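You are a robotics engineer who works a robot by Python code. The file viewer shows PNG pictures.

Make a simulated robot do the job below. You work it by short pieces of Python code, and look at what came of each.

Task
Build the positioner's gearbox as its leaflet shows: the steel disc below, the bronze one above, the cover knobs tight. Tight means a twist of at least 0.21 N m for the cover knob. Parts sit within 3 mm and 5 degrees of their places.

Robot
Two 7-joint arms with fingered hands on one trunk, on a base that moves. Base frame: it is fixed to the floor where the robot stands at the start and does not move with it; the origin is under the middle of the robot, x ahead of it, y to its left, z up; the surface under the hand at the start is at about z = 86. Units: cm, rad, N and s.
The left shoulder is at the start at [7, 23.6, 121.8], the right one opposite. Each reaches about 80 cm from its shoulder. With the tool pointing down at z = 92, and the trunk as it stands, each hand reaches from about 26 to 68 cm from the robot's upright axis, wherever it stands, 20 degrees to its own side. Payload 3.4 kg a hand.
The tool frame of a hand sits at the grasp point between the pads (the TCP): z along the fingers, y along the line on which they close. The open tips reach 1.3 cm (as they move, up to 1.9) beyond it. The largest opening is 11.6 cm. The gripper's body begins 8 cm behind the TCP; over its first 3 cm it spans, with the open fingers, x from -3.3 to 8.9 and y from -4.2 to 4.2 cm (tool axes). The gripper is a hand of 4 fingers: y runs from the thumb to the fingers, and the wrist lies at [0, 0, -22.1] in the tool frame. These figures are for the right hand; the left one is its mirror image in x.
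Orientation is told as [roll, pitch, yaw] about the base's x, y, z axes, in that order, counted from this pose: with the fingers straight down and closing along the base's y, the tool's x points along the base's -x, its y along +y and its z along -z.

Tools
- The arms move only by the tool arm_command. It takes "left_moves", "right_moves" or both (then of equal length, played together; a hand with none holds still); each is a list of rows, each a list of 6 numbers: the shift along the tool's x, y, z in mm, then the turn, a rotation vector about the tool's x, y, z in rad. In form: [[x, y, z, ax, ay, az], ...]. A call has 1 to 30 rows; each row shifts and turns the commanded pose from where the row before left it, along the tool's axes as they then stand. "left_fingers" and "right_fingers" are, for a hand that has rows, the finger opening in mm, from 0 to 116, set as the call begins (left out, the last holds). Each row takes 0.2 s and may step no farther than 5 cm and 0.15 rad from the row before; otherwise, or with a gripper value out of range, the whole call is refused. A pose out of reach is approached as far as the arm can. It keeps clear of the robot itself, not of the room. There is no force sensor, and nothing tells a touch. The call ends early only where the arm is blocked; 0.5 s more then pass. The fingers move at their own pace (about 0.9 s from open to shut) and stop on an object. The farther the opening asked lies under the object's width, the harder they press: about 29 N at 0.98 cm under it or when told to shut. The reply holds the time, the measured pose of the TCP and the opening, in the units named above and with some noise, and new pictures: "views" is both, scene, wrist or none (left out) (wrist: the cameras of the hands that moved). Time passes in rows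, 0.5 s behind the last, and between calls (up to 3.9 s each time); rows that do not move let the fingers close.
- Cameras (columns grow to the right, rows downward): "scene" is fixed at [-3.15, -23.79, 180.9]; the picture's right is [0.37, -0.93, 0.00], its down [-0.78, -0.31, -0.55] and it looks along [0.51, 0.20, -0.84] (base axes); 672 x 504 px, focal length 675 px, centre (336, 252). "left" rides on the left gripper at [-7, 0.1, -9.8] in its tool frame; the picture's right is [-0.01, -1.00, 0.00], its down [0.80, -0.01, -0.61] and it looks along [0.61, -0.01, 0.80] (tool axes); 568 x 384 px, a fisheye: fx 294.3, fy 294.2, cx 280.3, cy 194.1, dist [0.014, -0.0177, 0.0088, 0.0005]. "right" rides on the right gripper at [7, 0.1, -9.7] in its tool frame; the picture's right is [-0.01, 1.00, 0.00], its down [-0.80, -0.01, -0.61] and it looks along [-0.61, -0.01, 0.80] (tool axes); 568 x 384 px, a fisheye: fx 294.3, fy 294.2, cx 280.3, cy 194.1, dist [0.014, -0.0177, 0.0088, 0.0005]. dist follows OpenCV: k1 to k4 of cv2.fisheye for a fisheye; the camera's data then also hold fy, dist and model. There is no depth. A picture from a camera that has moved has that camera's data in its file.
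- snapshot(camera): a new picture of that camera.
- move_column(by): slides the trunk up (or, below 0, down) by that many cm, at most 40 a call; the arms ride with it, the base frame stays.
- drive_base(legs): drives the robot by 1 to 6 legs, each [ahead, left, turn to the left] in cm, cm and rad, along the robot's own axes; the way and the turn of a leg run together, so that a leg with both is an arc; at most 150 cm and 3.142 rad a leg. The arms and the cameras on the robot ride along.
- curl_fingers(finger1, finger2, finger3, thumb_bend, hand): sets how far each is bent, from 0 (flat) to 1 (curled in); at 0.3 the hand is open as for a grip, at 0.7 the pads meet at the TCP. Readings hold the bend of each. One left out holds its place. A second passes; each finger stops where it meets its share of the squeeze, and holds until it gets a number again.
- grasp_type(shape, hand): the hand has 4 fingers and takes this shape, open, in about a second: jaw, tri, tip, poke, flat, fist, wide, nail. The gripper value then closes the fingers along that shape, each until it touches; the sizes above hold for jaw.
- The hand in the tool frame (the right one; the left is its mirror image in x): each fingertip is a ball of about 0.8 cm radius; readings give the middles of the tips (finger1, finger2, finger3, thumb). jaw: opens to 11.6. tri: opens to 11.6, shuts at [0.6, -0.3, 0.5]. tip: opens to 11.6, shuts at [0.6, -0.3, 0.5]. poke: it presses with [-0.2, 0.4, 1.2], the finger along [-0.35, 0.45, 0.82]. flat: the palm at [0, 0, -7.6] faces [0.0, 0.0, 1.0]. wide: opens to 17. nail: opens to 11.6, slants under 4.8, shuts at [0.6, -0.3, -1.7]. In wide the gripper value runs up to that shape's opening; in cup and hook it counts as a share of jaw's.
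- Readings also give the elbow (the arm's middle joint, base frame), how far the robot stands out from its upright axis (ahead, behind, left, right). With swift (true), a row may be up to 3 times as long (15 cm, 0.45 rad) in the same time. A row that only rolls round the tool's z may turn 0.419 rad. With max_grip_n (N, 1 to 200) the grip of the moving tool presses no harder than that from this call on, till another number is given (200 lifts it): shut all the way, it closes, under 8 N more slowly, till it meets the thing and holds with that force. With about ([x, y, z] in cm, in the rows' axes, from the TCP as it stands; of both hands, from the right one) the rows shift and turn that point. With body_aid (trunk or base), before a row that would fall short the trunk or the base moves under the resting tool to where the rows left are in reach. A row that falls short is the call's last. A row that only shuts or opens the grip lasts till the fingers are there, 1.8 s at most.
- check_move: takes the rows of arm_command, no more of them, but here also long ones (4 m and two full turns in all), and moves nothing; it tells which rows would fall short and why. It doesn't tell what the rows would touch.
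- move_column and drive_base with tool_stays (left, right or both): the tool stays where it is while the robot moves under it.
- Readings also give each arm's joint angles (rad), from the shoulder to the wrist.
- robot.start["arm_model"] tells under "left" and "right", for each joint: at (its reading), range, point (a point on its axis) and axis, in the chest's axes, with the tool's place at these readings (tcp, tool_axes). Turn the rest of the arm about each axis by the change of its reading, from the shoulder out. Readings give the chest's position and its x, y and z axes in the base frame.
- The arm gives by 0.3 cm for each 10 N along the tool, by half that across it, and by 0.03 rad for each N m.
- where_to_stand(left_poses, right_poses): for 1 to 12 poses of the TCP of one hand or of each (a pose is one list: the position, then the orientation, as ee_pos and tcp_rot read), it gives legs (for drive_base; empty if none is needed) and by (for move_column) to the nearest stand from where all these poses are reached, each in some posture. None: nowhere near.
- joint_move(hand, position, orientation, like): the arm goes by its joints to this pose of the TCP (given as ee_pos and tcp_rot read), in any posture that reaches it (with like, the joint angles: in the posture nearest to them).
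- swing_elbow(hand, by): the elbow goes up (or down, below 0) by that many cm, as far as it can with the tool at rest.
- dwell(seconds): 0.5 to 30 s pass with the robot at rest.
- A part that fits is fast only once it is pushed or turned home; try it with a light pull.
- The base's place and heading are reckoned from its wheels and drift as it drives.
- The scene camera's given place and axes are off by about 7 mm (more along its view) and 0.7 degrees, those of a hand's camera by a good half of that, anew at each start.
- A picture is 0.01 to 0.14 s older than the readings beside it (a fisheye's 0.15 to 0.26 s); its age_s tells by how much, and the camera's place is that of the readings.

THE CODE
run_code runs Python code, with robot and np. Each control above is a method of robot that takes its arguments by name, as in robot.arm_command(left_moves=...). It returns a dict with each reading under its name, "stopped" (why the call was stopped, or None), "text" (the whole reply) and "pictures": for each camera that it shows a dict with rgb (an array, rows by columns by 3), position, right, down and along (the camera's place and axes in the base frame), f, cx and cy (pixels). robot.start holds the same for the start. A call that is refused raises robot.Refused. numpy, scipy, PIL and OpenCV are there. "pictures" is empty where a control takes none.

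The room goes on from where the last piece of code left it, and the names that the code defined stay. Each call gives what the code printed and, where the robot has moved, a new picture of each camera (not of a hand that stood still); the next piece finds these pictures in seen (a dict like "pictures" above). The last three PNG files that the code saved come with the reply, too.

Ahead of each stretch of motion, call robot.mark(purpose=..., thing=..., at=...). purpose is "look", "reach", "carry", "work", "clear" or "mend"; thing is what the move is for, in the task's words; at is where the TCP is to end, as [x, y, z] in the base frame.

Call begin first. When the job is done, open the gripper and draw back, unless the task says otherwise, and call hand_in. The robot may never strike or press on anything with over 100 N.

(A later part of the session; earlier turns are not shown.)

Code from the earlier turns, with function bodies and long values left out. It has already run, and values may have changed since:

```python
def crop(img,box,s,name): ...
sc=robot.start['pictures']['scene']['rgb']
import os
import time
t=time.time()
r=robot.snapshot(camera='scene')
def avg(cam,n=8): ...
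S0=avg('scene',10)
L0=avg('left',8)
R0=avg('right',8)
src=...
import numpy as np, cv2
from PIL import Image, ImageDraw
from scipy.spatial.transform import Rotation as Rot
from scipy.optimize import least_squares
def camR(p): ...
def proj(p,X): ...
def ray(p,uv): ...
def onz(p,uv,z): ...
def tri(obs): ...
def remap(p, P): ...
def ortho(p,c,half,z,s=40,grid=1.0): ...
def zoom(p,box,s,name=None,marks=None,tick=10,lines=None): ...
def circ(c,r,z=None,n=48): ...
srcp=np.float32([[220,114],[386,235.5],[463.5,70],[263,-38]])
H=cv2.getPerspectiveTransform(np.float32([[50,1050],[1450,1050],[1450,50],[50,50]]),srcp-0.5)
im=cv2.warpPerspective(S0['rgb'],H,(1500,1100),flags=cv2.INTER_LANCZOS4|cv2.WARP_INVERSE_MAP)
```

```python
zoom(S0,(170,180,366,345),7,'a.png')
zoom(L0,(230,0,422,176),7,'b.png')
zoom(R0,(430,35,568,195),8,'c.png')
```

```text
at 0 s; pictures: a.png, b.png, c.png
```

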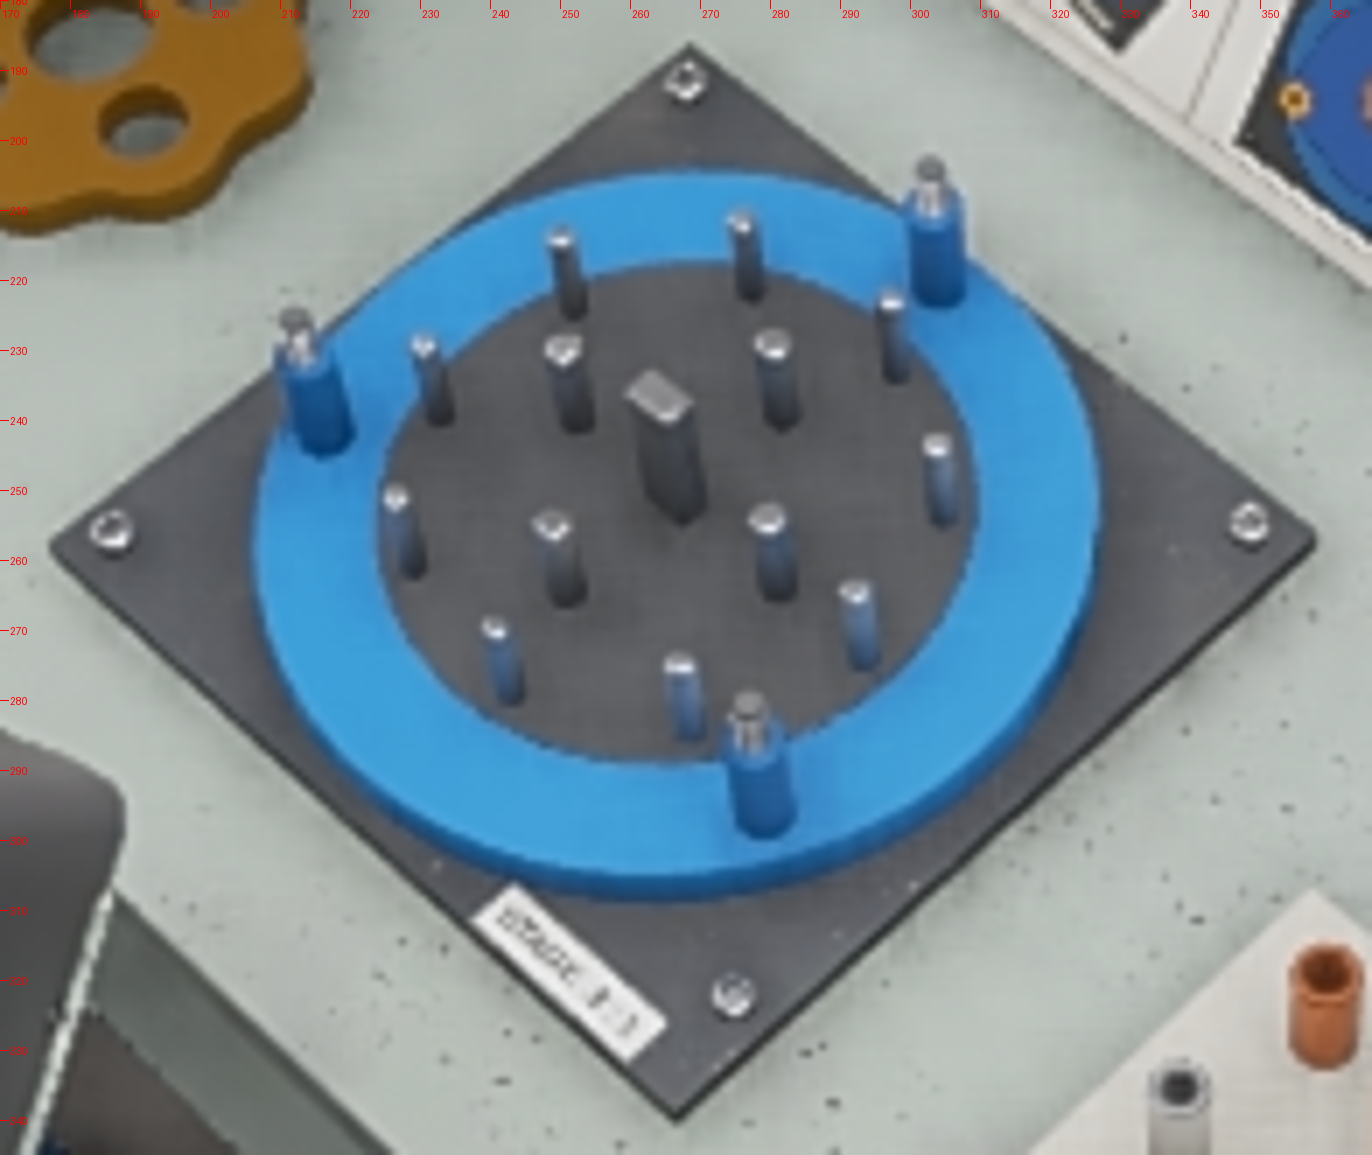

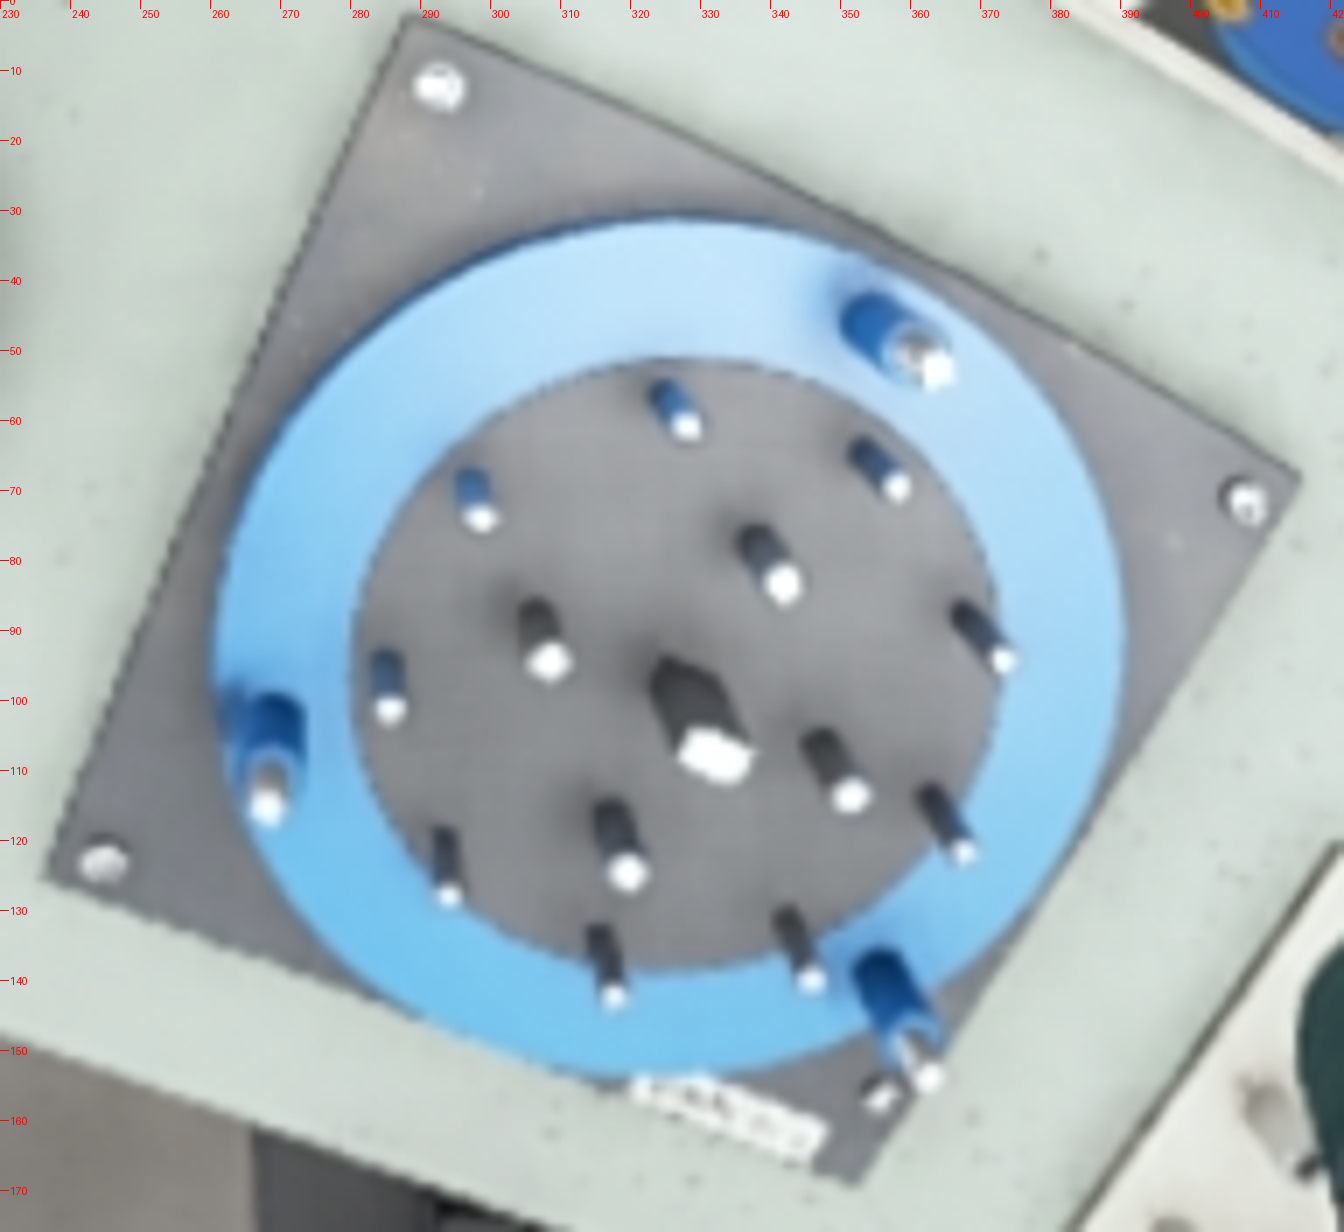

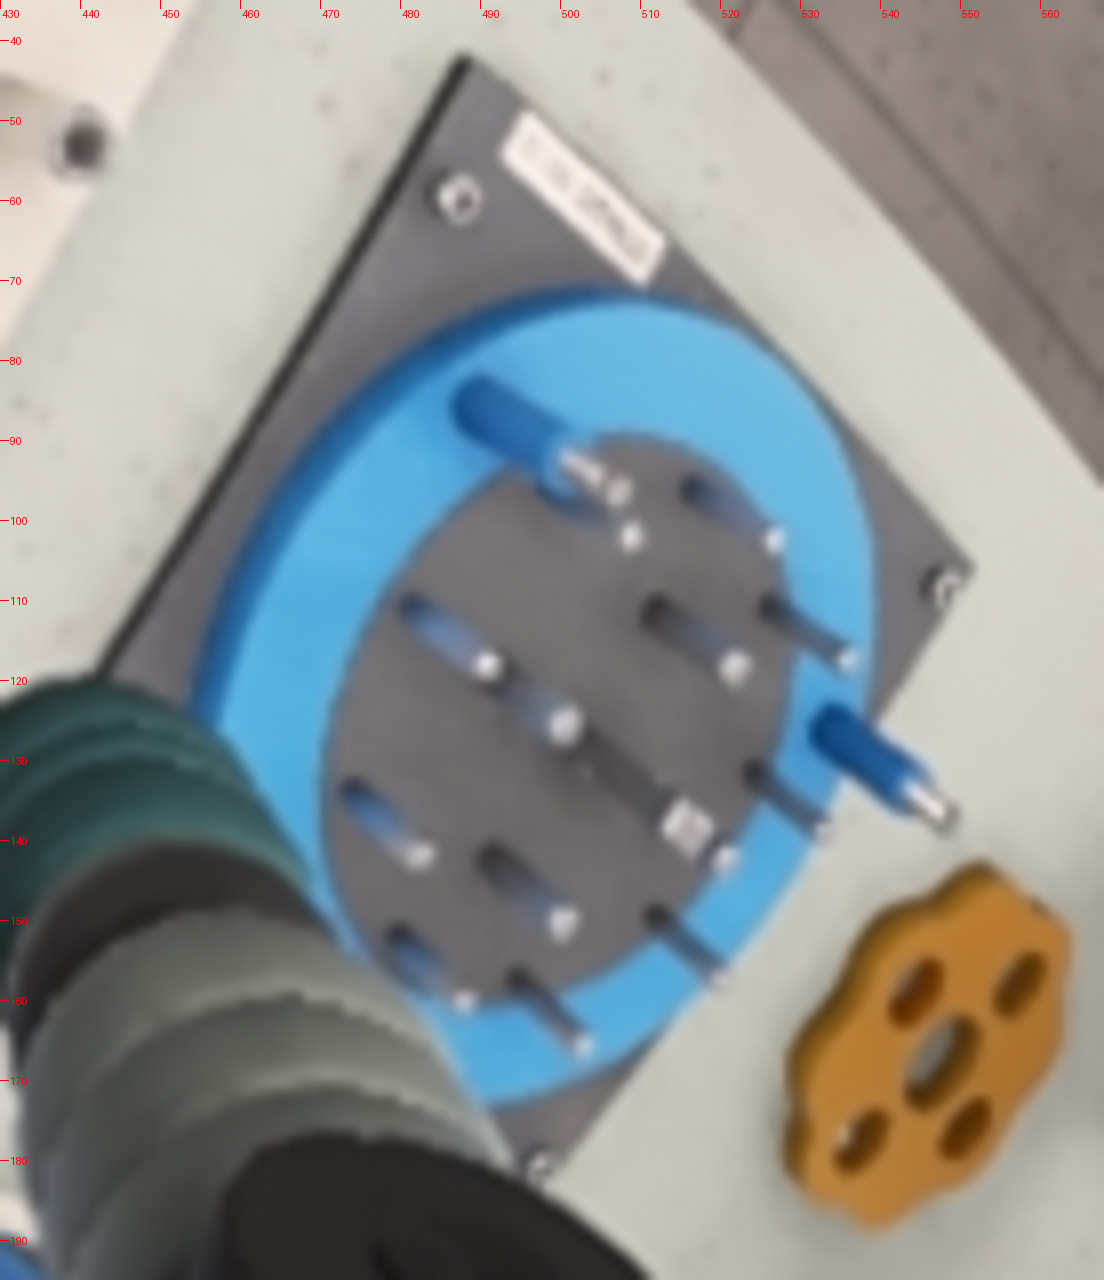

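```python
zoom(S0,(290,300,520,470),6,'a.png')
zoom(R0,(240,0,470,100),6,'b.png')
zoom(R0,(190,90,390,260),7,'c.png')
```

```text
at 0 s; pictures: a.png, b.png, c.png
```

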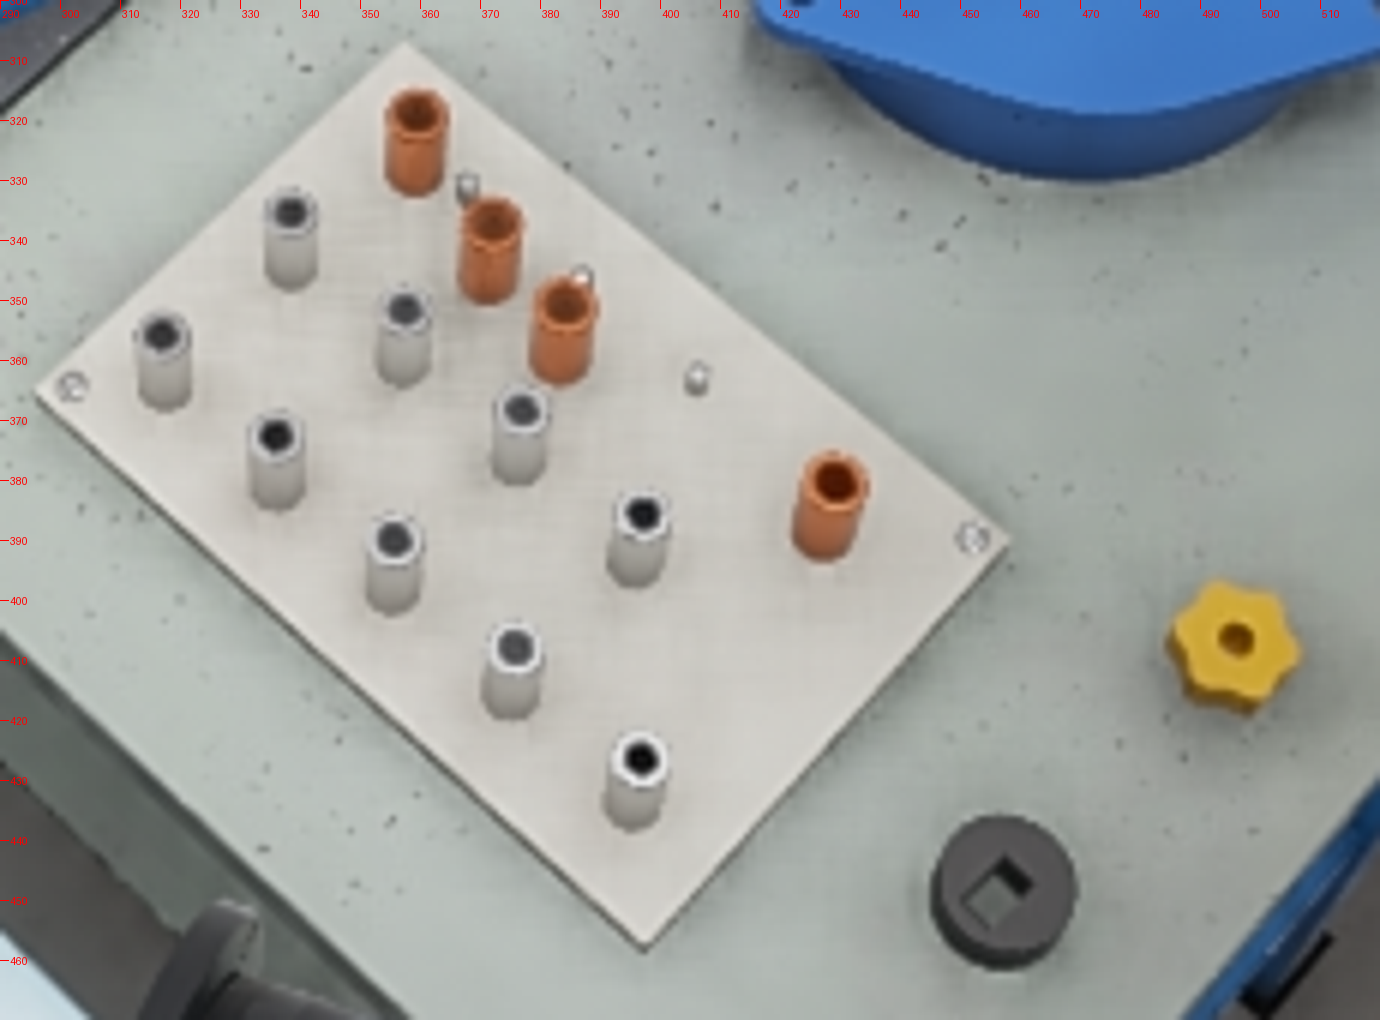

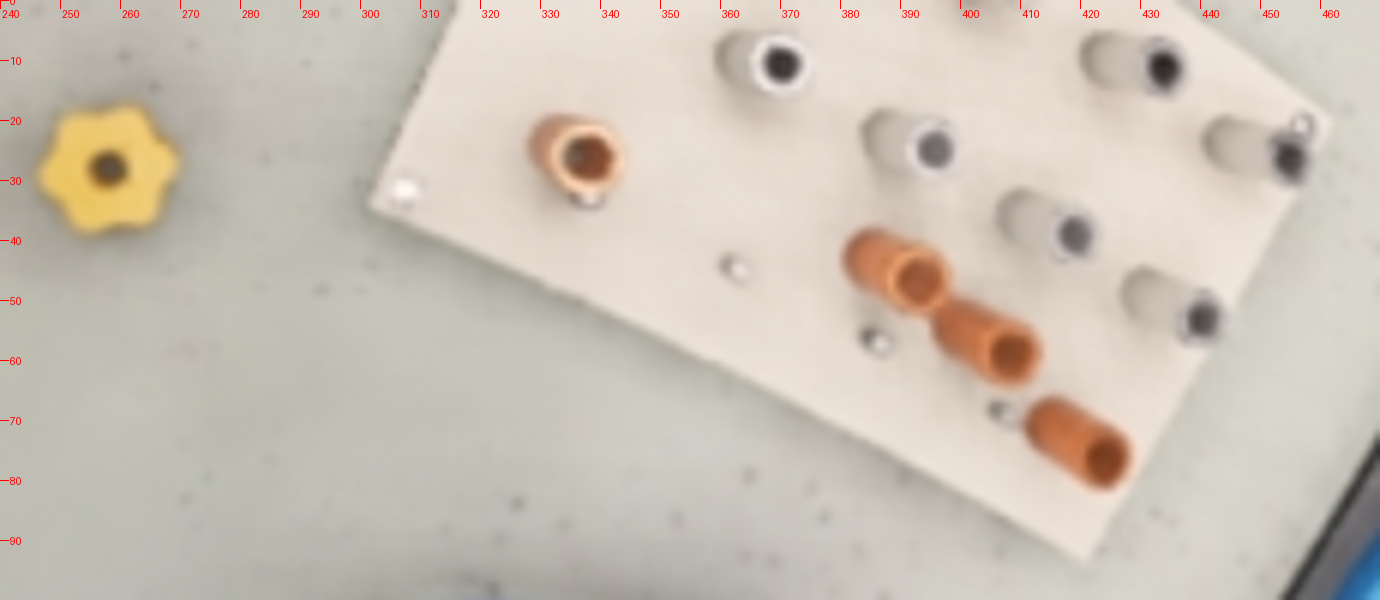

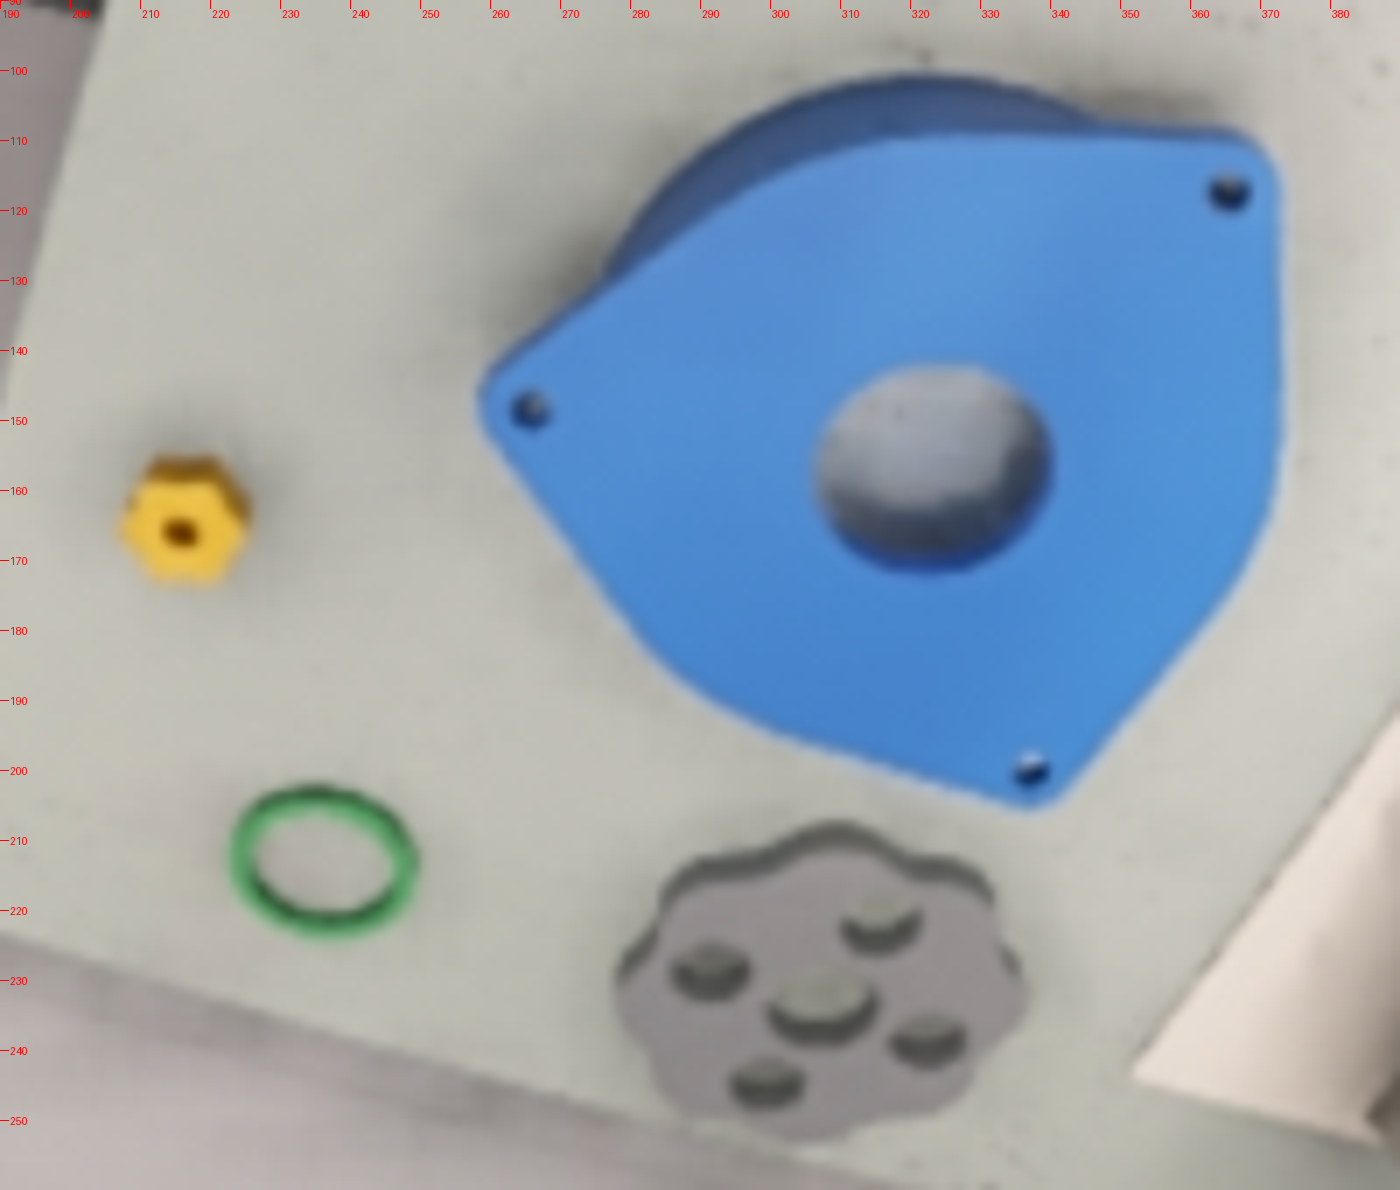

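```python
zoom(S0,(405,165,605,340),7,'a.png')
zoom(S0,(100,95,230,225),9,'b.png')
a=zoom(L0,(90,0,240,90),7); b=zoom(L0,(440,10,568,210),5)
im=Image.new('RGB',(1700,1000)); im.paste(a,(0,0)); im.paste(b,(1055,0)); im.save('c.png')
```

```text
at 0 s; pictures: a.png, b.png, c.png
```

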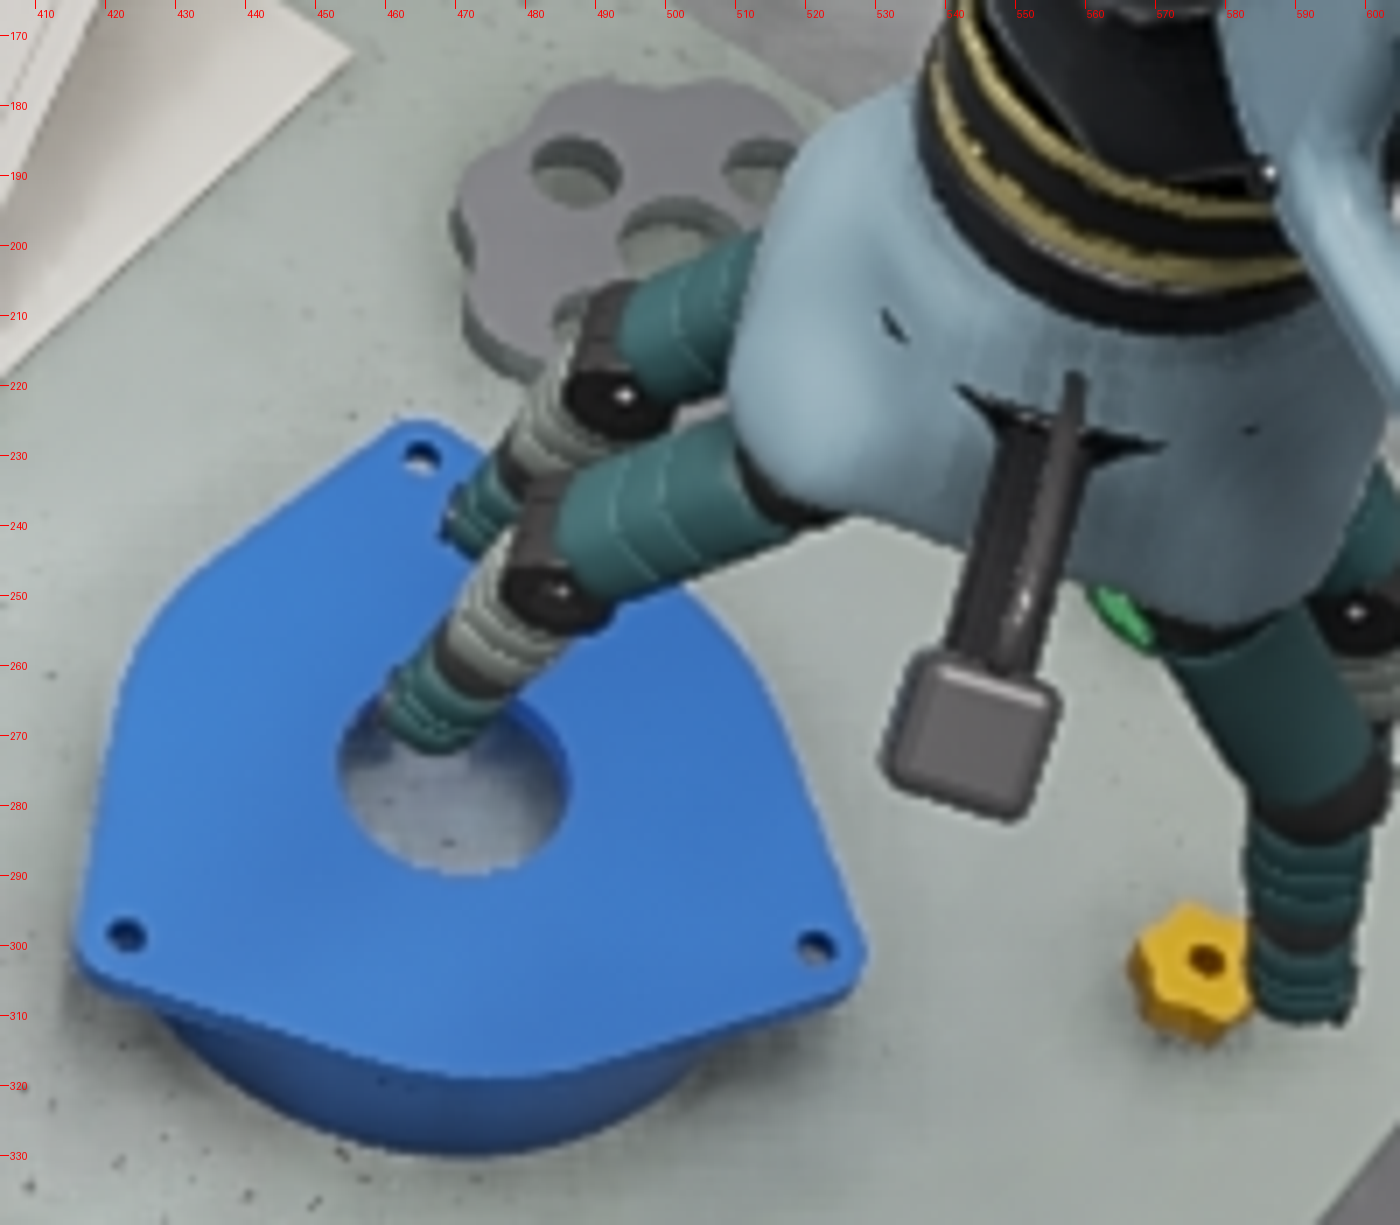

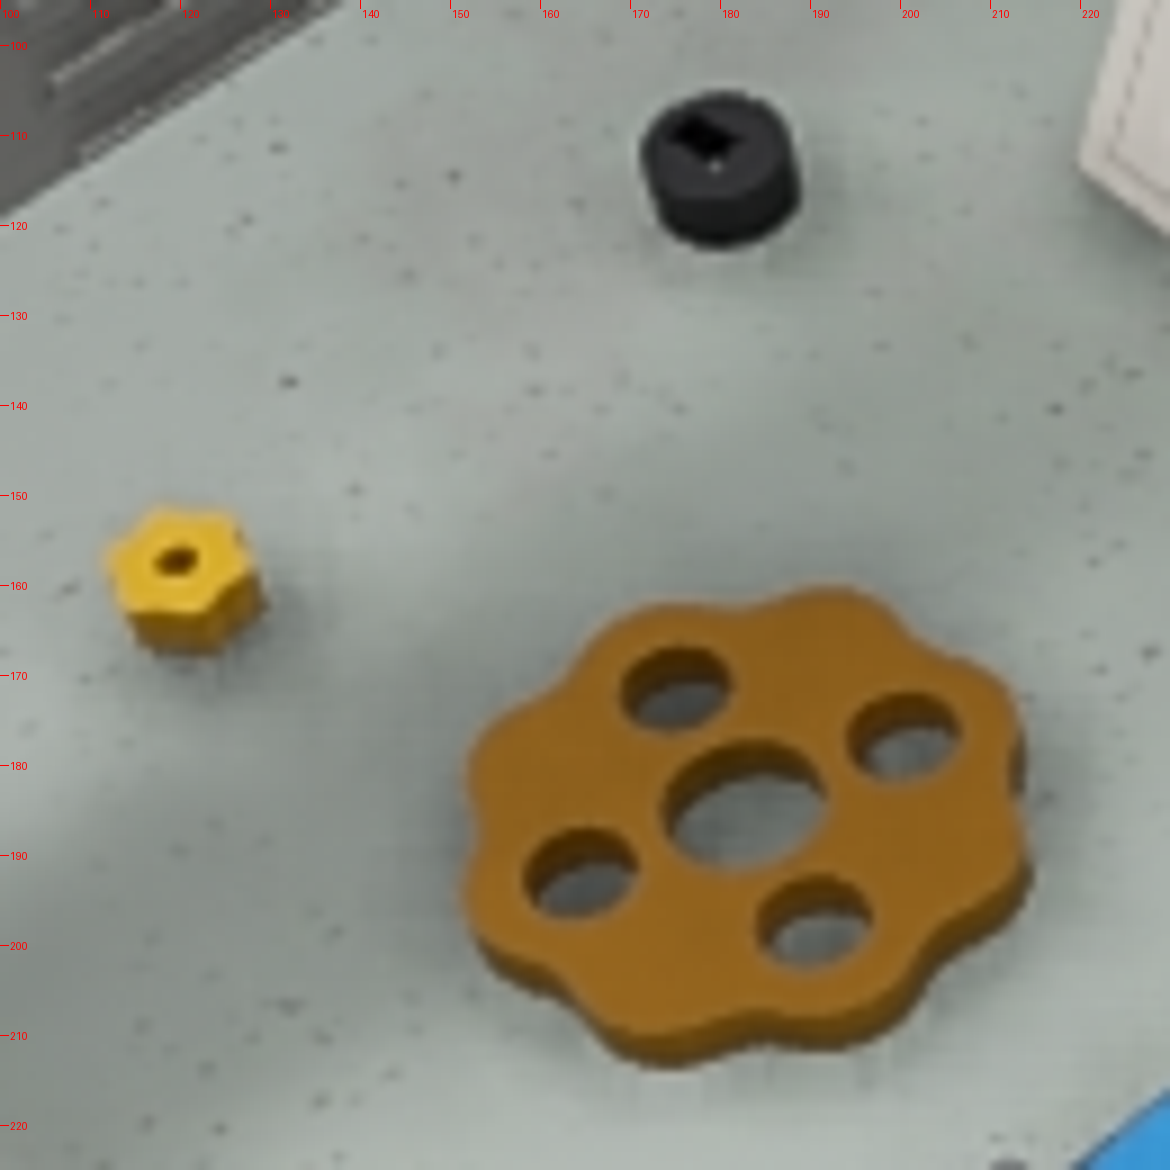

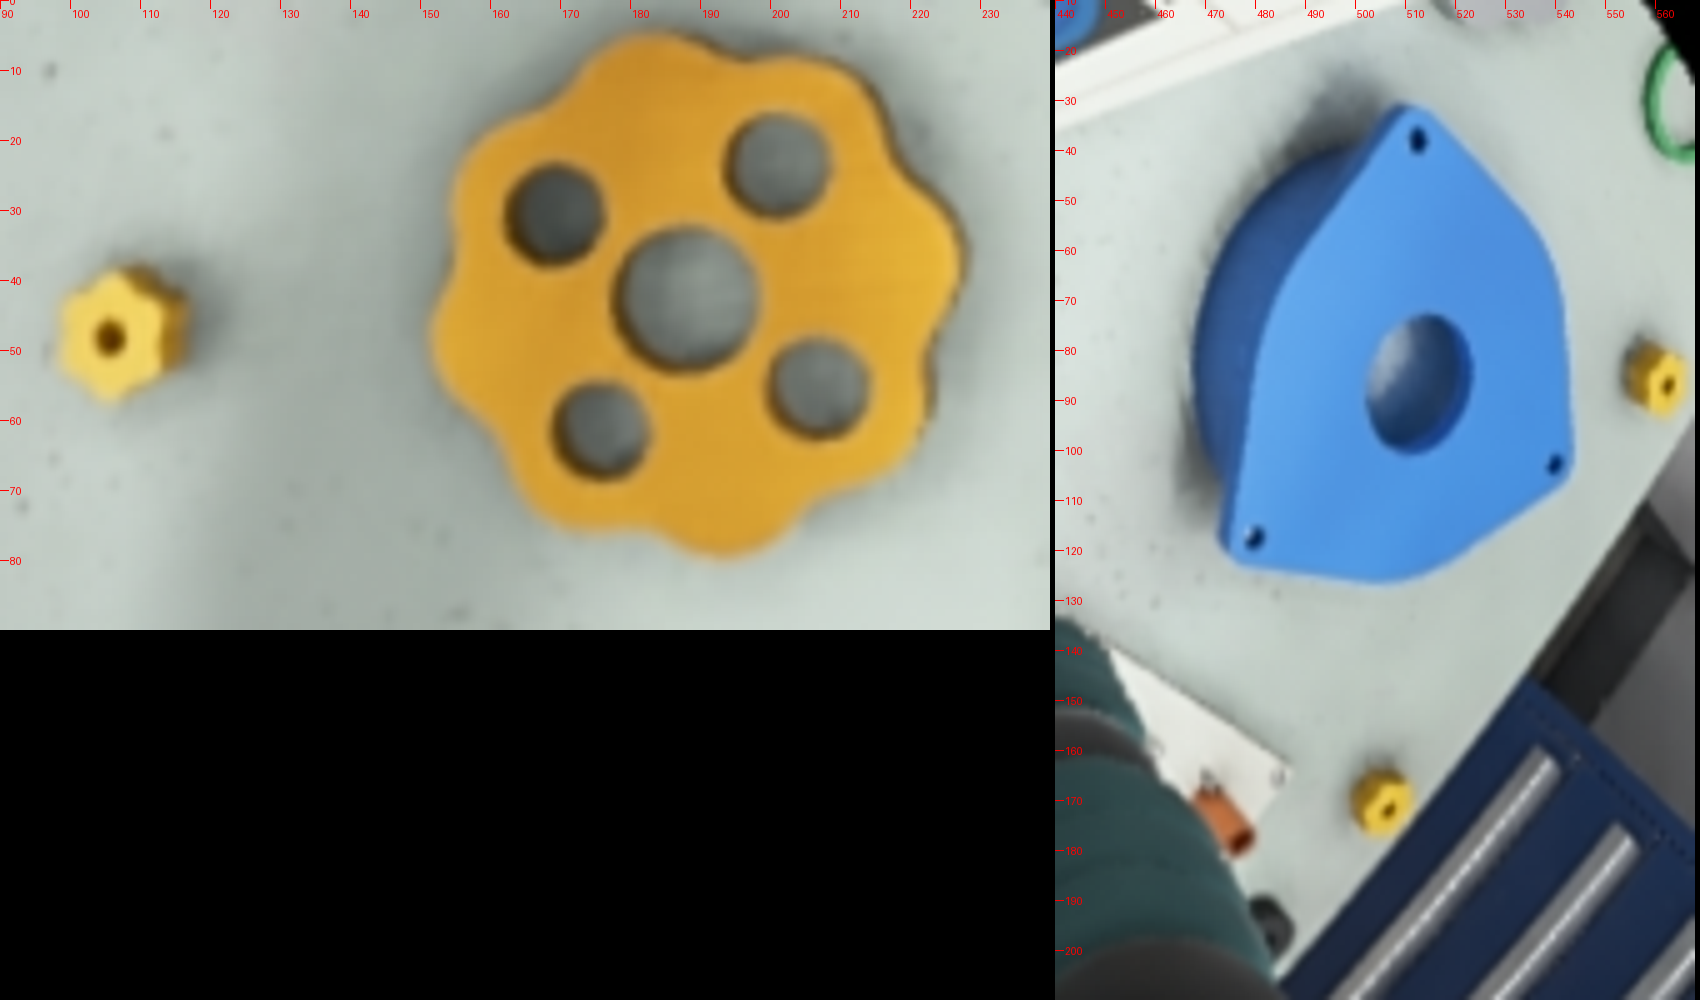

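```python
for i in range(4):
    p=robot.snapshot(camera='right')['pictures']['right']; print(p['position'],p['right'],p['along'])
print(open('pics/001_right.json').read())
def Z(o,s,d): return {k:np.array(o)+np.array(v)/s for k,v in d.items()}
oS=Z((170,180),7,dict(P0=(891,300),P1=(742,222),P2=(561,239),P3=(423,345),P4=(395,497),P5=(494,628),P6=(680,665),P7=(855,591),P8=(936,446),O0=(772,343),O1=(563,349),O2=(551,524),O3=(768,518),SH=(659,396),T0=(930,168),T1=(295,320),T2=(748,704),sFL=(686,80),sNL=(111,529),sNR=(733,995),sFR=(1249,523),cFL=(689,43),cNL=(48,543),cNR=(676,1112),cFR=(1316,535)))
oS.update(Z((290,300),6,dict(A0=(162,334),A1=(276,435),A2=(394,539),A3=(515,647),A4=(641,758),B0=(291,212),B1=(405,309),B2=(522,410),B3=(644,513),U0=(417,111),U1=(493,220),U2=(566,300),U3=(836,480),K1=(1236,639),tsFR=(972,538),tsNL=(72,386),tFL=(404,42),tFR=(1011,540))))
oS.update(Z((405,165),7,dict(H0=(421,457),H1=(126,935),H2=(816,947),K2=(1206,960),LF=(354,52),DS0=(576,172))))
oS.update(Z((100,95),9,dict(K3=(176,560),DBc=(744,805),DB0=(903,737),DB1=(676,689),DB2=(581,873),DB3=(814,922))))
oL=Z((230,0),7,dict(P0=(897,485),P1=(686,425),P2=(481,517),P3=(390,708),P4=(449,894),P5=(614,995),P6=(811,978),P7=(964,851),P8=(1004,659),O0=(783,583),O1=(548,661),O2=(627,872),O3=(851,795),SH=(715,756),T0=(936,370),T1=(267,806),T2=(929,1077),sFL=(440,87),sNL=(103,862),sNR=(880,1097),sFR=(1246,502),cFL=(407,17),cNL=(38,879),cNR=(856,1188),cFR=(1303,479)))
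oL.update(Z((90,0),7,dict(K3=(110,338),DBc=(685,301),DB0=(777,166),DB1=(555,215),DB2=(601,431),DB3=(818,389))))
oL.update(Z((440-1055/5,10),5,dict(H0=(1418,140),H1=(1254,538),H2=(1555,465),K2=(1667,385),K1=(1388,809),tsFR=(1278,777))))
oR=Z((430,35),8,dict(P0=(464,1001),P1=(583,1044),P2=(718,978),P3=(823,829),P4=(848,659),P5=(774,539),P6=(631,535),P7=(487,664),P8=(420,854),O0=(562,921),O1=(724,856),O2=(735,666),O3=(565,723),SH=(687,826),T1=(945,818),T2=(619,490),sNR=(459,198),sNL=(948,588),cNR=(468,54),cNL=(975,570),DBc=(942,1063),DB0=(861,1141),DB1=(967,1128),DB2=(1020,985),DB3=(916,993)))
oR.update(Z((240,0),6,dict(A0=(1290,160),A1=(1164,68),B0=(1202,319),B1=(1075,236),B2=(935,149),B3=(782,64),U0=(1105,459),U1=(1011,355),U2=(920,280),U3=(589,158),K1=(108,168),tsFR=(405,190),tsNL=(1303,125),tFL=(1086,562),tFR=(367,205))))
oR.update(Z((190,90),7,dict(H0=(1031,771),H1=(1229,192),H2=(531,411),K2=(180,532),LF=(1130,1075),DS0=(927,1041))))
def perturb(p,d):
    q=dict(p); Rc=Rot.from_rotvec(d[3:6]).as_matrix()@camR(p)
    q['position']=np.asarray(p['position'])+d[:3]@camR(p); q['right'],q['down'],q['along']=Rc; return q
views=[(S0,oS),(L0,oL),(R0,oR)]
names=sorted({k for _,o in views for k in o if sum(k in oo for _,oo in views)>=2})
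X0=np.array([tri([(p,o[k]) for p,o in views if k in o])[0] for k in names])
def res(x):
    r=[]; X=x[18:].reshape(-1,3)
    for i,(p,o) in enumerate(views):
        q=perturb(p,x[6*i:6*i+6]); ks=[k for k in names if k in o]
        r.append(((proj(q,X[[names.index(k) for k in ks]])-np.array([o[k] for k in ks]))/0.25).ravel())
        s=1 if i==0 else 0.55
        r.append(x[6*i:6*i+3]/(0.45*s)); r.append(x[6*i+3:6*i+6]/(0.008*s))
    for g in (['P%d'%i for i in range(9)],['sFL','sNL','sNR','sFR'],['H0','H1','H2'],['K1','K2','K3'],['A0','A1','B0','B1','B2','B3']):
        z=X[[names.index(k) for k in g],2]; r.append((z-z.mean())/0.03)
    return np.concatenate(r)
sol=least_squares(res,np.r_[np.zeros(18),X0.ravel()],loss='soft_l1')
print(sol.x[:18].reshape(3,6).round(4), np.sqrt(np.mean(sol.fun**2)))
PT=dict(zip(names,sol.x[18:].reshape(-1,3)))
for k in names: print(k,PT[k].round(2))
Sc=perturb(S0,sol.x[:6]); Lc=perturb(L0,sol.x[6:12]); Rc=perturb(R0,sol.x[12:18])
```

```text
[ 33.57 -28.13 128.07] [0.0073 1.     0.0012] [ 0.6067 -0.0035 -0.7949]
[ 33.57 -28.13 128.07] [0.0073 1.     0.0012] [ 0.6067 -0.0035 -0.7949]
[ 33.57 -28.13 128.07] [0.0073 1.     0.0012] [ 0.6067 -0.0035 -0.7949]
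[ 33.57 -28.13 128.07] [0.0073 1.     0.0012] [ 0.6067 -0.0035 -0.7949]
{"position": [33.57, -28.13, 128.07], "right": [0.0073, 1.0, 0.0012], "down": [0.7949, -0.0065, 0.6067], "along": [0.6067, -0.0035, -0.7949], "f": 294.3, "cx": 280.3, "cy": 194.1, "fy": 294.2, "dist": [0.014, -0.0177, 0.0088, 0.0005], "model": "fisheye", "age_s": 0.233}
[[-6.151e-01  4.960e-02 -2.400e-03 -1.300e-03  2.600e-03 -9.900e-03]
 [ 4.300e-03  1.627e-01 -6.170e-02  9.500e-03 -9.100e-03 -4.000e-04]
 [-9.850e-02  2.490e-02  2.419e-01 -4.700e-03  6.400e-03  1.800e-03]] 0.5085364926673602
A0 [34.33 -4.82 89.71]
A1 [32.85 -8.39 89.72]
B0 [38.54 -6.58 89.72]
B1 [ 37.09 -10.14  89.72]
B2 [ 35.59 -13.7   89.72]
B3 [ 34.14 -17.28  89.72]
DB0 [60.36 28.54 86.97]
DB1 [59.8  33.37 87.02]
DB2 [54.97 32.84 87.02]
DB3 [55.53 27.98 87.02]
DBc [57.66 30.68 87.  ]
DS0 [ 76.09 -20.37  86.75]
H0 [ 63.89 -19.19  89.76]
H1 [ 49.05 -16.51  89.76]
H2 [ 54.18 -30.74  89.77]
K1 [ 37.07 -31.37  87.58]
K2 [ 58.37 -39.18  87.59]
K3 [58.77 44.17 87.6 ]
LF [ 78.27 -13.99  86.29]
O0 [52.46  8.98 90.97]
O1 [50.58 13.49 90.9 ]
O2 [46.06 11.61 90.99]
O3 [47.97  7.09 90.96]
P0 [54.61  6.91 90.94]
P1 [55.5  11.12 90.93]
P2 [53.52 14.9  90.93]
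P3 [49.53 16.57 90.93]
P4 [45.45 15.28 90.95]
P5 [43.13 11.65 90.94]
P6 [43.7   7.38 90.94]
P7 [46.88  4.46 90.95]
P8 [51.19  4.26 90.95]
SH [49.27 10.28 92.41]
T0 [57.3   6.92 92.75]
T1 [48.11 18.93 92.58]
T2 [42.38  4.96 92.78]
U0 [42.26 -8.56 89.77]
U1 [ 40.06 -11.38  89.83]
U2 [ 38.59 -13.81  89.94]
U3 [ 36.54 -21.31  89.84]
cFL [63.04 16.37 86.57]
cFR [54.79 -3.8  86.49]
cNL [43.77 24.41 86.51]
cNR [35.44  4.15 86.43]
sFL [61.62 15.73 86.99]
sFR [54.2  -2.28 86.98]
sNL [44.37 22.89 86.99]
sNR [38.38  4.08 86.96]
tFL [45.73 -6.98 86.58]
tFR [ 38.1  -25.69  86.35]
tsFR [ 37.71 -24.83  86.62]
tsNL [33.44 -2.65 86.63]
at 0 s; pictures: none, as the robot has not moved
```

```python
src2 = r'''
R00=np.diag([-1.,1,-1])
def Rrpy(rpy): return Rot.from_euler('xyz',rpy).as_matrix()@R00
def rpyR(R): return Rot.from_matrix(R@R00).as_euler('xyz')
def Ry(yaw_deg,roll=0,pitch=0): return Rrpy(np.radians([roll,pitch,yaw_deg]))
def meas(r,h): return np.array(r[h+'_ee_pos'],float),Rrpy(r[h+'_tcp_rot'])
def rows_from(p,R,poses):
    out=[]
    for q,Q in poses:
        out.append(list(np.r_[(R.T@(np.asarray(q)-p))*10,Rot.from_matrix(R.T@Q).as_rotvec()].round(5).astype(float))); p,R=np.asarray(q,float),Q
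    return out
def path(p,R,way,step=4.0,rstep=0.13,n=None,blend=0.0,ease=True,R1=None,rot_span=(0,1)):
    """poses along a polyline (corners rounded by blend), turning to R1 on the way"""
    pts=[np.asarray(p,float)]+[np.asarray(w,float) for w in way]
    D=[pts[0]]
    for i in range(1,len(pts)-1):
        a,b,c=pts[i-1],pts[i],pts[i+1]; la,lc=np.linalg.norm(b-a),np.linalg.norm(c-b)
        d=min(blend,la*(0.5 if i>1 else .9),lc*(0.5 if i<len(pts)-2 else .9))
        if d>1e-3:
            s,e=b+(a-b)/la*d,b+(c-b)/lc*d
            for t in np.linspace(0,1,9): D.append((1-t)**2*s+2*t*(1-t)*b+t*t*e)
        else: D.append(b)
    D.append(pts[-1]); D=np.array(D); s=np.r_[0,np.cumsum(np.linalg.norm(np.diff(D,axis=0),axis=1))]
    R1=R if R1 is None else R1; rv=Rot.from_matrix(R1@R.T).as_rotvec(); ang=np.linalg.norm(rv)/(rot_span[1]-rot_span[0])
    def prof(n):
        w=np.ones(n)
        if ease and n>=3: w[0]=0.55; w[-1]=0.4
        if ease and n>=6: w[-2]=0.75
        return np.cumsum(w)/w.sum()
    if n is None:
        n=1
        while True:
            m=np.max(np.diff(np.r_[0,prof(n)]))
            if m*s[-1]<=step and m*ang<=rstep: break
            n+=1
    out=[]
    for t in prof(n):
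        q=np.array([np.interp(t*s[-1],s,D[:,k]) for k in range(3)]) if s[-1]>1e-9 else D[0]
        tt=np.clip((t-rot_span[0])/(rot_span[1]-rot_span[0]),0,1)
        out.append((q,Rot.from_rotvec(rv*tt).as_matrix()@R))
    return out
def plan(h,way,R1=None,**k): return path(*CMD[h],way,R1=R1,**k)
def brief(r,hs=('right',)):
    for h in hs:
        p,R=meas(r,h); cp,cR=CMD[h]
        print(h,'t=%.1f'%r['clock'],'pos',p.round(2),'rpy',np.degrees(r[h+'_tcp_rot']).round(2),'err',(p-cp).round(2),np.degrees(Rot.from_matrix(R@cR.T).as_rotvec()).round(2),'w',r[h+'_grip_width'],'stopped',r['stopped'])
        print('   tips',r[h+'_fingertips'],'q',r[h+'_joint angles'])
def play(left=None,right=None,lf=None,rf=None,views=None,quiet=False,**kw):
    global LAST
    a={}; n=max(len(left or []),len(right or []))
    for h,P,f in (('left',left,lf),('right',right,rf)):
        if P:
            P=list(P)+[P[-1]]*(n-len(P)); a[h+'_moves']=rows_from(*CMD[h],P)
            if f is not None: a[h+'_fingers']=f
    if views: a['views']=views
    r=robot.arm_command(**a,**kw)
    for h,P in (('left',left),('right',right)):
        if P: CMD[h]=(np.array(P[-1][0],float),P[-1][1])
    LAST=r; LOG.append({k:v for k,v in r.items() if k!='pictures'})
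    if not quiet or r['stopped']: brief(r,[h for h,P in (('left',left),('right',right)) if P])
    if r['stopped']: print(r['text'])
    return r
def check(h,P):
    r=robot.check_move(**{h+'_moves':rows_from(*CMD[h],P)}); return r['text']
def hold(h,n=1): return [CMD[h]]*n
'''
open('mot.py','w').write(src2); exec(src2)
CMD={'left':(np.array(robot.start['left_ee_pos']),Ry(0)),'right':(np.array(robot.start['right_ee_pos']),Ry(0))}
LOG=[]; LAST=robot.start
print(check('left',plan('left',[(50,33,112),(50,33,97)],Ry(88),blend=6)))
for tgt,y in (((34.3,-4.8,89.6),-22),((28.4,-19.1,89.6),-22),((28.4,-19.1,89.6),30),((49.5,16.6,92),-22),((55.5,11.1,92),0),((55.5,11.1,92),-60),((55.5,11.1,92),60),((30,-28,88),0)):
    print(tgt,y,check('right',plan('right',[np.array(tgt)+[0,0,10],tgt],Ry(y),step=5,rstep=.15)))
print(robot.where_to_stand(right_poses=[[75,-23,87,0,0,0],[69,-37,87,0,0,0],[49,10,92,0,0,0]],left_poses=[[73,38,87,0,0,0],[49,10,92,0,0,0]])['text'])
```

```text
every row is in reach
left fingertips at the last pose, as now bent (base frame): [[43.3, 35.2, 96.6], [43.1, 31.4, 96.6], [56.3, 31.0, 96.6], [56.5, 34.8, 96.6]]
(34.3, -4.8, 89.6) -22 right hand would fall short: row 7, 8, 9, 10 (row 7: joint 1, 2 at its end (1 is at the shoulder); short by 3.2 cm and 0.035 rad; another posture of the arm reaches the last pose; with body_aid the robot looks for a place from which the rows are in reach)
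right fingertips at the last pose, as now bent (base frame): [[35.0, 2.2, 89.0], [38.5, 0.8, 89.0], [33.5, -11.5, 89.0], [30.0, -10.0, 89.0]]
(28.4, -19.1, 89.6) -22 right hand would fall short: row 6 (row 6: joint 4 at its end (1 is at the shoulder); short by 3.4 cm and 0.035 rad; another posture of the arm reaches the last pose; with body_aid the robot looks for a place from which the rows are in reach)
right fingertips at the last pose, as now bent (base frame): [[29.1, -12.1, 89.0], [32.6, -13.5, 89.0], [27.6, -25.8, 89.0], [24.1, -24.3, 89.0]]
(28.4, -19.1, 89.6) 30 right hand would fall short: row 6 (row 6: joint 4 at its end (1 is at the shoulder); short by 3.4 cm and 0.052 rad; another posture of the arm reaches the last pose; with body_aid the robot looks for a place from which the rows are in reach)
right fingertips at the last pose, as now bent (base frame): [[23.4, -14.2, 89.0], [26.7, -12.3, 89.0], [33.3, -23.7, 89.0], [30.0, -25.6, 89.0]]
(49.5, 16.6, 92) -22 right hand would fall short: row 5, 6, 7, 8, 9, 10, 11, 13 (row 5: joint 1, 2 at its end (1 is at the shoulder); short by 1.0 cm and 0.0 rad; no clear posture reaches the last pose from here; it does with the base 10.0 cm ahead and 0.0 to the left; it does with the tool turned by [0.105, -0.244, 0.0] rad about the base axes; with body_aid the robot looks for a place from which the rows are in reach)
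right fingertips at the last pose, as now bent (base frame): [[50.2, 23.6, 91.5], [53.7, 22.2, 91.5], [48.7, 9.9, 91.5], [45.2, 11.4, 91.5]]
(55.5, 11.1, 92) 0 right hand would fall short: row 5, 6, 7, 8, 9, 10, 12 (row 5: joint 1, 2 at its end (1 is at the shoulder); short by 2.2 cm and 0.0 rad; no clear posture reaches the last pose from here; it does with the base 10.0 cm ahead and 0.0 to the left; it does with the tool turned by [0.367, -0.367, 0.0] rad about the base axes; with body_aid the robot looks for a place from which the rows are in reach)
right fingertips at the last pose, as now bent (base frame): [[53.6, 17.9, 91.4], [57.4, 17.9, 91.4], [57.3, 4.7, 91.4], [53.5, 4.7, 91.4]]
(55.5, 11.1, 92) -60 right hand would fall short: row 5, 6, 7, 8, 9, 10, 12 (row 5: joint 1, 2 at its end (1 is at the shoulder); short by 2.1 cm and 0.035 rad; no clear posture reaches the last pose from here; it does with the base 10.0 cm ahead and 0.0 to the left; it does with the tool turned by [0.506, -0.14, 0.0] rad about the base axes; with body_aid the robot looks for a place from which the rows are in reach)
right fingertips at the last pose, as now bent (base frame): [[60.2, 16.2, 91.4], [62.1, 12.9, 91.4], [50.7, 6.3, 91.4], [48.8, 9.6, 91.4]]
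(55.5, 11.1, 92) 60 right hand would fall short: row 5, 6, 7, 8, 9, 10, 12 (row 5: joint 1, 2 at its end (1 is at the shoulder); short by 2.2 cm and 0.035 rad; no clear posture reaches the last pose from here; it does with the base 10.0 cm ahead and 0.0 to the left; it does with the tool turned by [0.454, -0.262, 0.0] rad about the base axes; with body_aid the robot looks for a place from which the rows are in reach)
right fingertips at the last pose, as now bent (base frame): [[48.8, 12.9, 91.4], [50.7, 16.2, 91.4], [62.1, 9.6, 91.4], [60.2, 6.3, 91.4]]
(30, -28, 88) 0 every row is in reach
right fingertips at the last pose, as now bent (base frame): [[28.0, -21.2, 87.4], [31.8, -21.2, 87.4], [31.8, -34.4, 87.4], [28.0, -34.4, 87.4]]
legs: [[15.0, 15.0, 0.0]]
by: -10.0
at 0 s; pictures: scene
```

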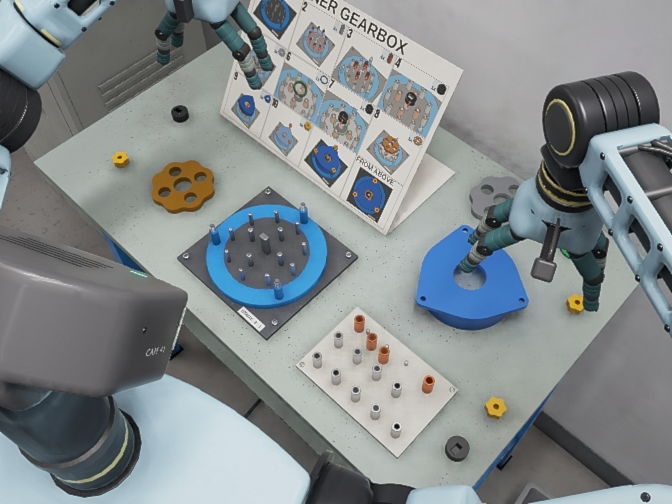

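```python
ortho(Lc,(0,20),110,0,6,10).save('a.png')
ortho(Lc,(0,20),110,25,6,10).save('b.png')
zoom(L0,(100,130,420,384),4.5,'c.png',tick=20)
AM=robot.start['arm_model']
def fk(h,q,full=False):
    m=AM[h]; R=np.eye(3); t=np.zeros(3); pts=[]; axs=[]
    for i in range(7):
        a=R@np.array(m['axis'][i]); a/=np.linalg.norm(a); p=R@np.array(m['point'][i])+t; pts.append(p); axs.append(a)
        Q=Rot.from_rotvec(a*(q[i]-m['at'][i])).as_matrix(); R=Q@R; t=Q@(t-p)+p
    P=R@np.array(m['tcp'])+t; T=R@np.array(m['tool_axes']).T
    return (P,T,np.array(pts),np.array(axs)) if full else (P,T)
for h in AM:
    print(h,fk(h,np.zeros(7),True))
```

```text
left (array([  6.87299558,  23.62844813, -79.81500668]), array([[ 1.74018083e-04,  9.99996545e-01,  2.71633085e-03],
       [ 1.00001001e+00, -1.69615904e-04, -4.60451639e-04],
       [-4.60050532e-04,  2.71683171e-03, -1.00000657e+00]]), array([[ 6.66000000e+00,  1.69900000e+01,  2.00000000e-02],
       [ 6.65420625e+00,  2.36800045e+01,  1.74908617e-02],
       [ 6.68763541e+00,  2.36711779e+01, -8.18066775e+00],
       [ 9.60637755e+00,  2.36602288e+01, -2.73256468e+01],
       [ 6.76701117e+00,  2.36489298e+01, -3.70414829e+01],
       [ 6.82319589e+00,  2.36399593e+01, -5.76748288e+01],
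       [ 6.83614653e+00,  2.36312278e+01, -6.31748885e+01]]), array([[ 0.00000000e+00, -9.99999820e-01,  5.99999892e-04],
       [ 9.99996114e-01,  2.13522017e-05,  2.78770824e-03],
       [-2.74341143e-03,  5.18114322e-04,  9.99996103e-01],
       [-5.76578329e-05, -9.99999876e-01,  4.95517359e-04],
       [-2.77964801e-03,  4.38011833e-04,  9.99996041e-01],
       [-1.00387416e-04, -9.99999878e-01,  4.84356479e-04],
       [-2.71630269e-03,  4.60446864e-04,  9.99996205e-01]]))
right (array([  6.91409866, -23.58001525, -79.81331739]), array([[ 5.88597060e-07,  9.99995778e-01,  3.04252548e-03],
       [ 1.00001243e+00,  5.07146436e-06, -5.46324964e-04],
       [-5.46005573e-04,  3.04048541e-03, -1.00000804e+00]]), array([[ 6.66000000e+00, -1.68500000e+01,  4.00000000e-02],
       [ 6.66115077e+00, -2.35399999e+01,  4.01684940e-02],
       [ 6.68213533e+00, -2.35438654e+01, -8.16179131e+00],
       [ 9.60435211e+00, -2.35568465e+01, -2.73051421e+01],
       [ 6.77088094e+00, -2.35587773e+01, -3.70328776e+01],
       [ 6.83877578e+00, -2.35732479e+01, -5.76631704e+01],
       [ 6.86012200e+00, -2.35741702e+01, -6.31632107e+01]]), array([[ 0.00000000e+00, -9.99999820e-01,  5.99999892e-04],
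       [-9.99995807e-01,  2.79241627e-05, -2.89561578e-03],
       [ 2.92668155e-03, -5.65740490e-04, -9.99995557e-01],
       [-1.03511517e-04, -9.99999870e-01,  4.99107711e-04],
       [ 2.98087341e-03, -4.91233840e-04, -9.99995437e-01],
       [-8.73783385e-05, -9.99999843e-01,  5.54074261e-04],
       [ 3.04248647e-03, -5.46317960e-04, -9.99995222e-01]]))
at 0 s; pictures: a.png, b.png, c.png
```

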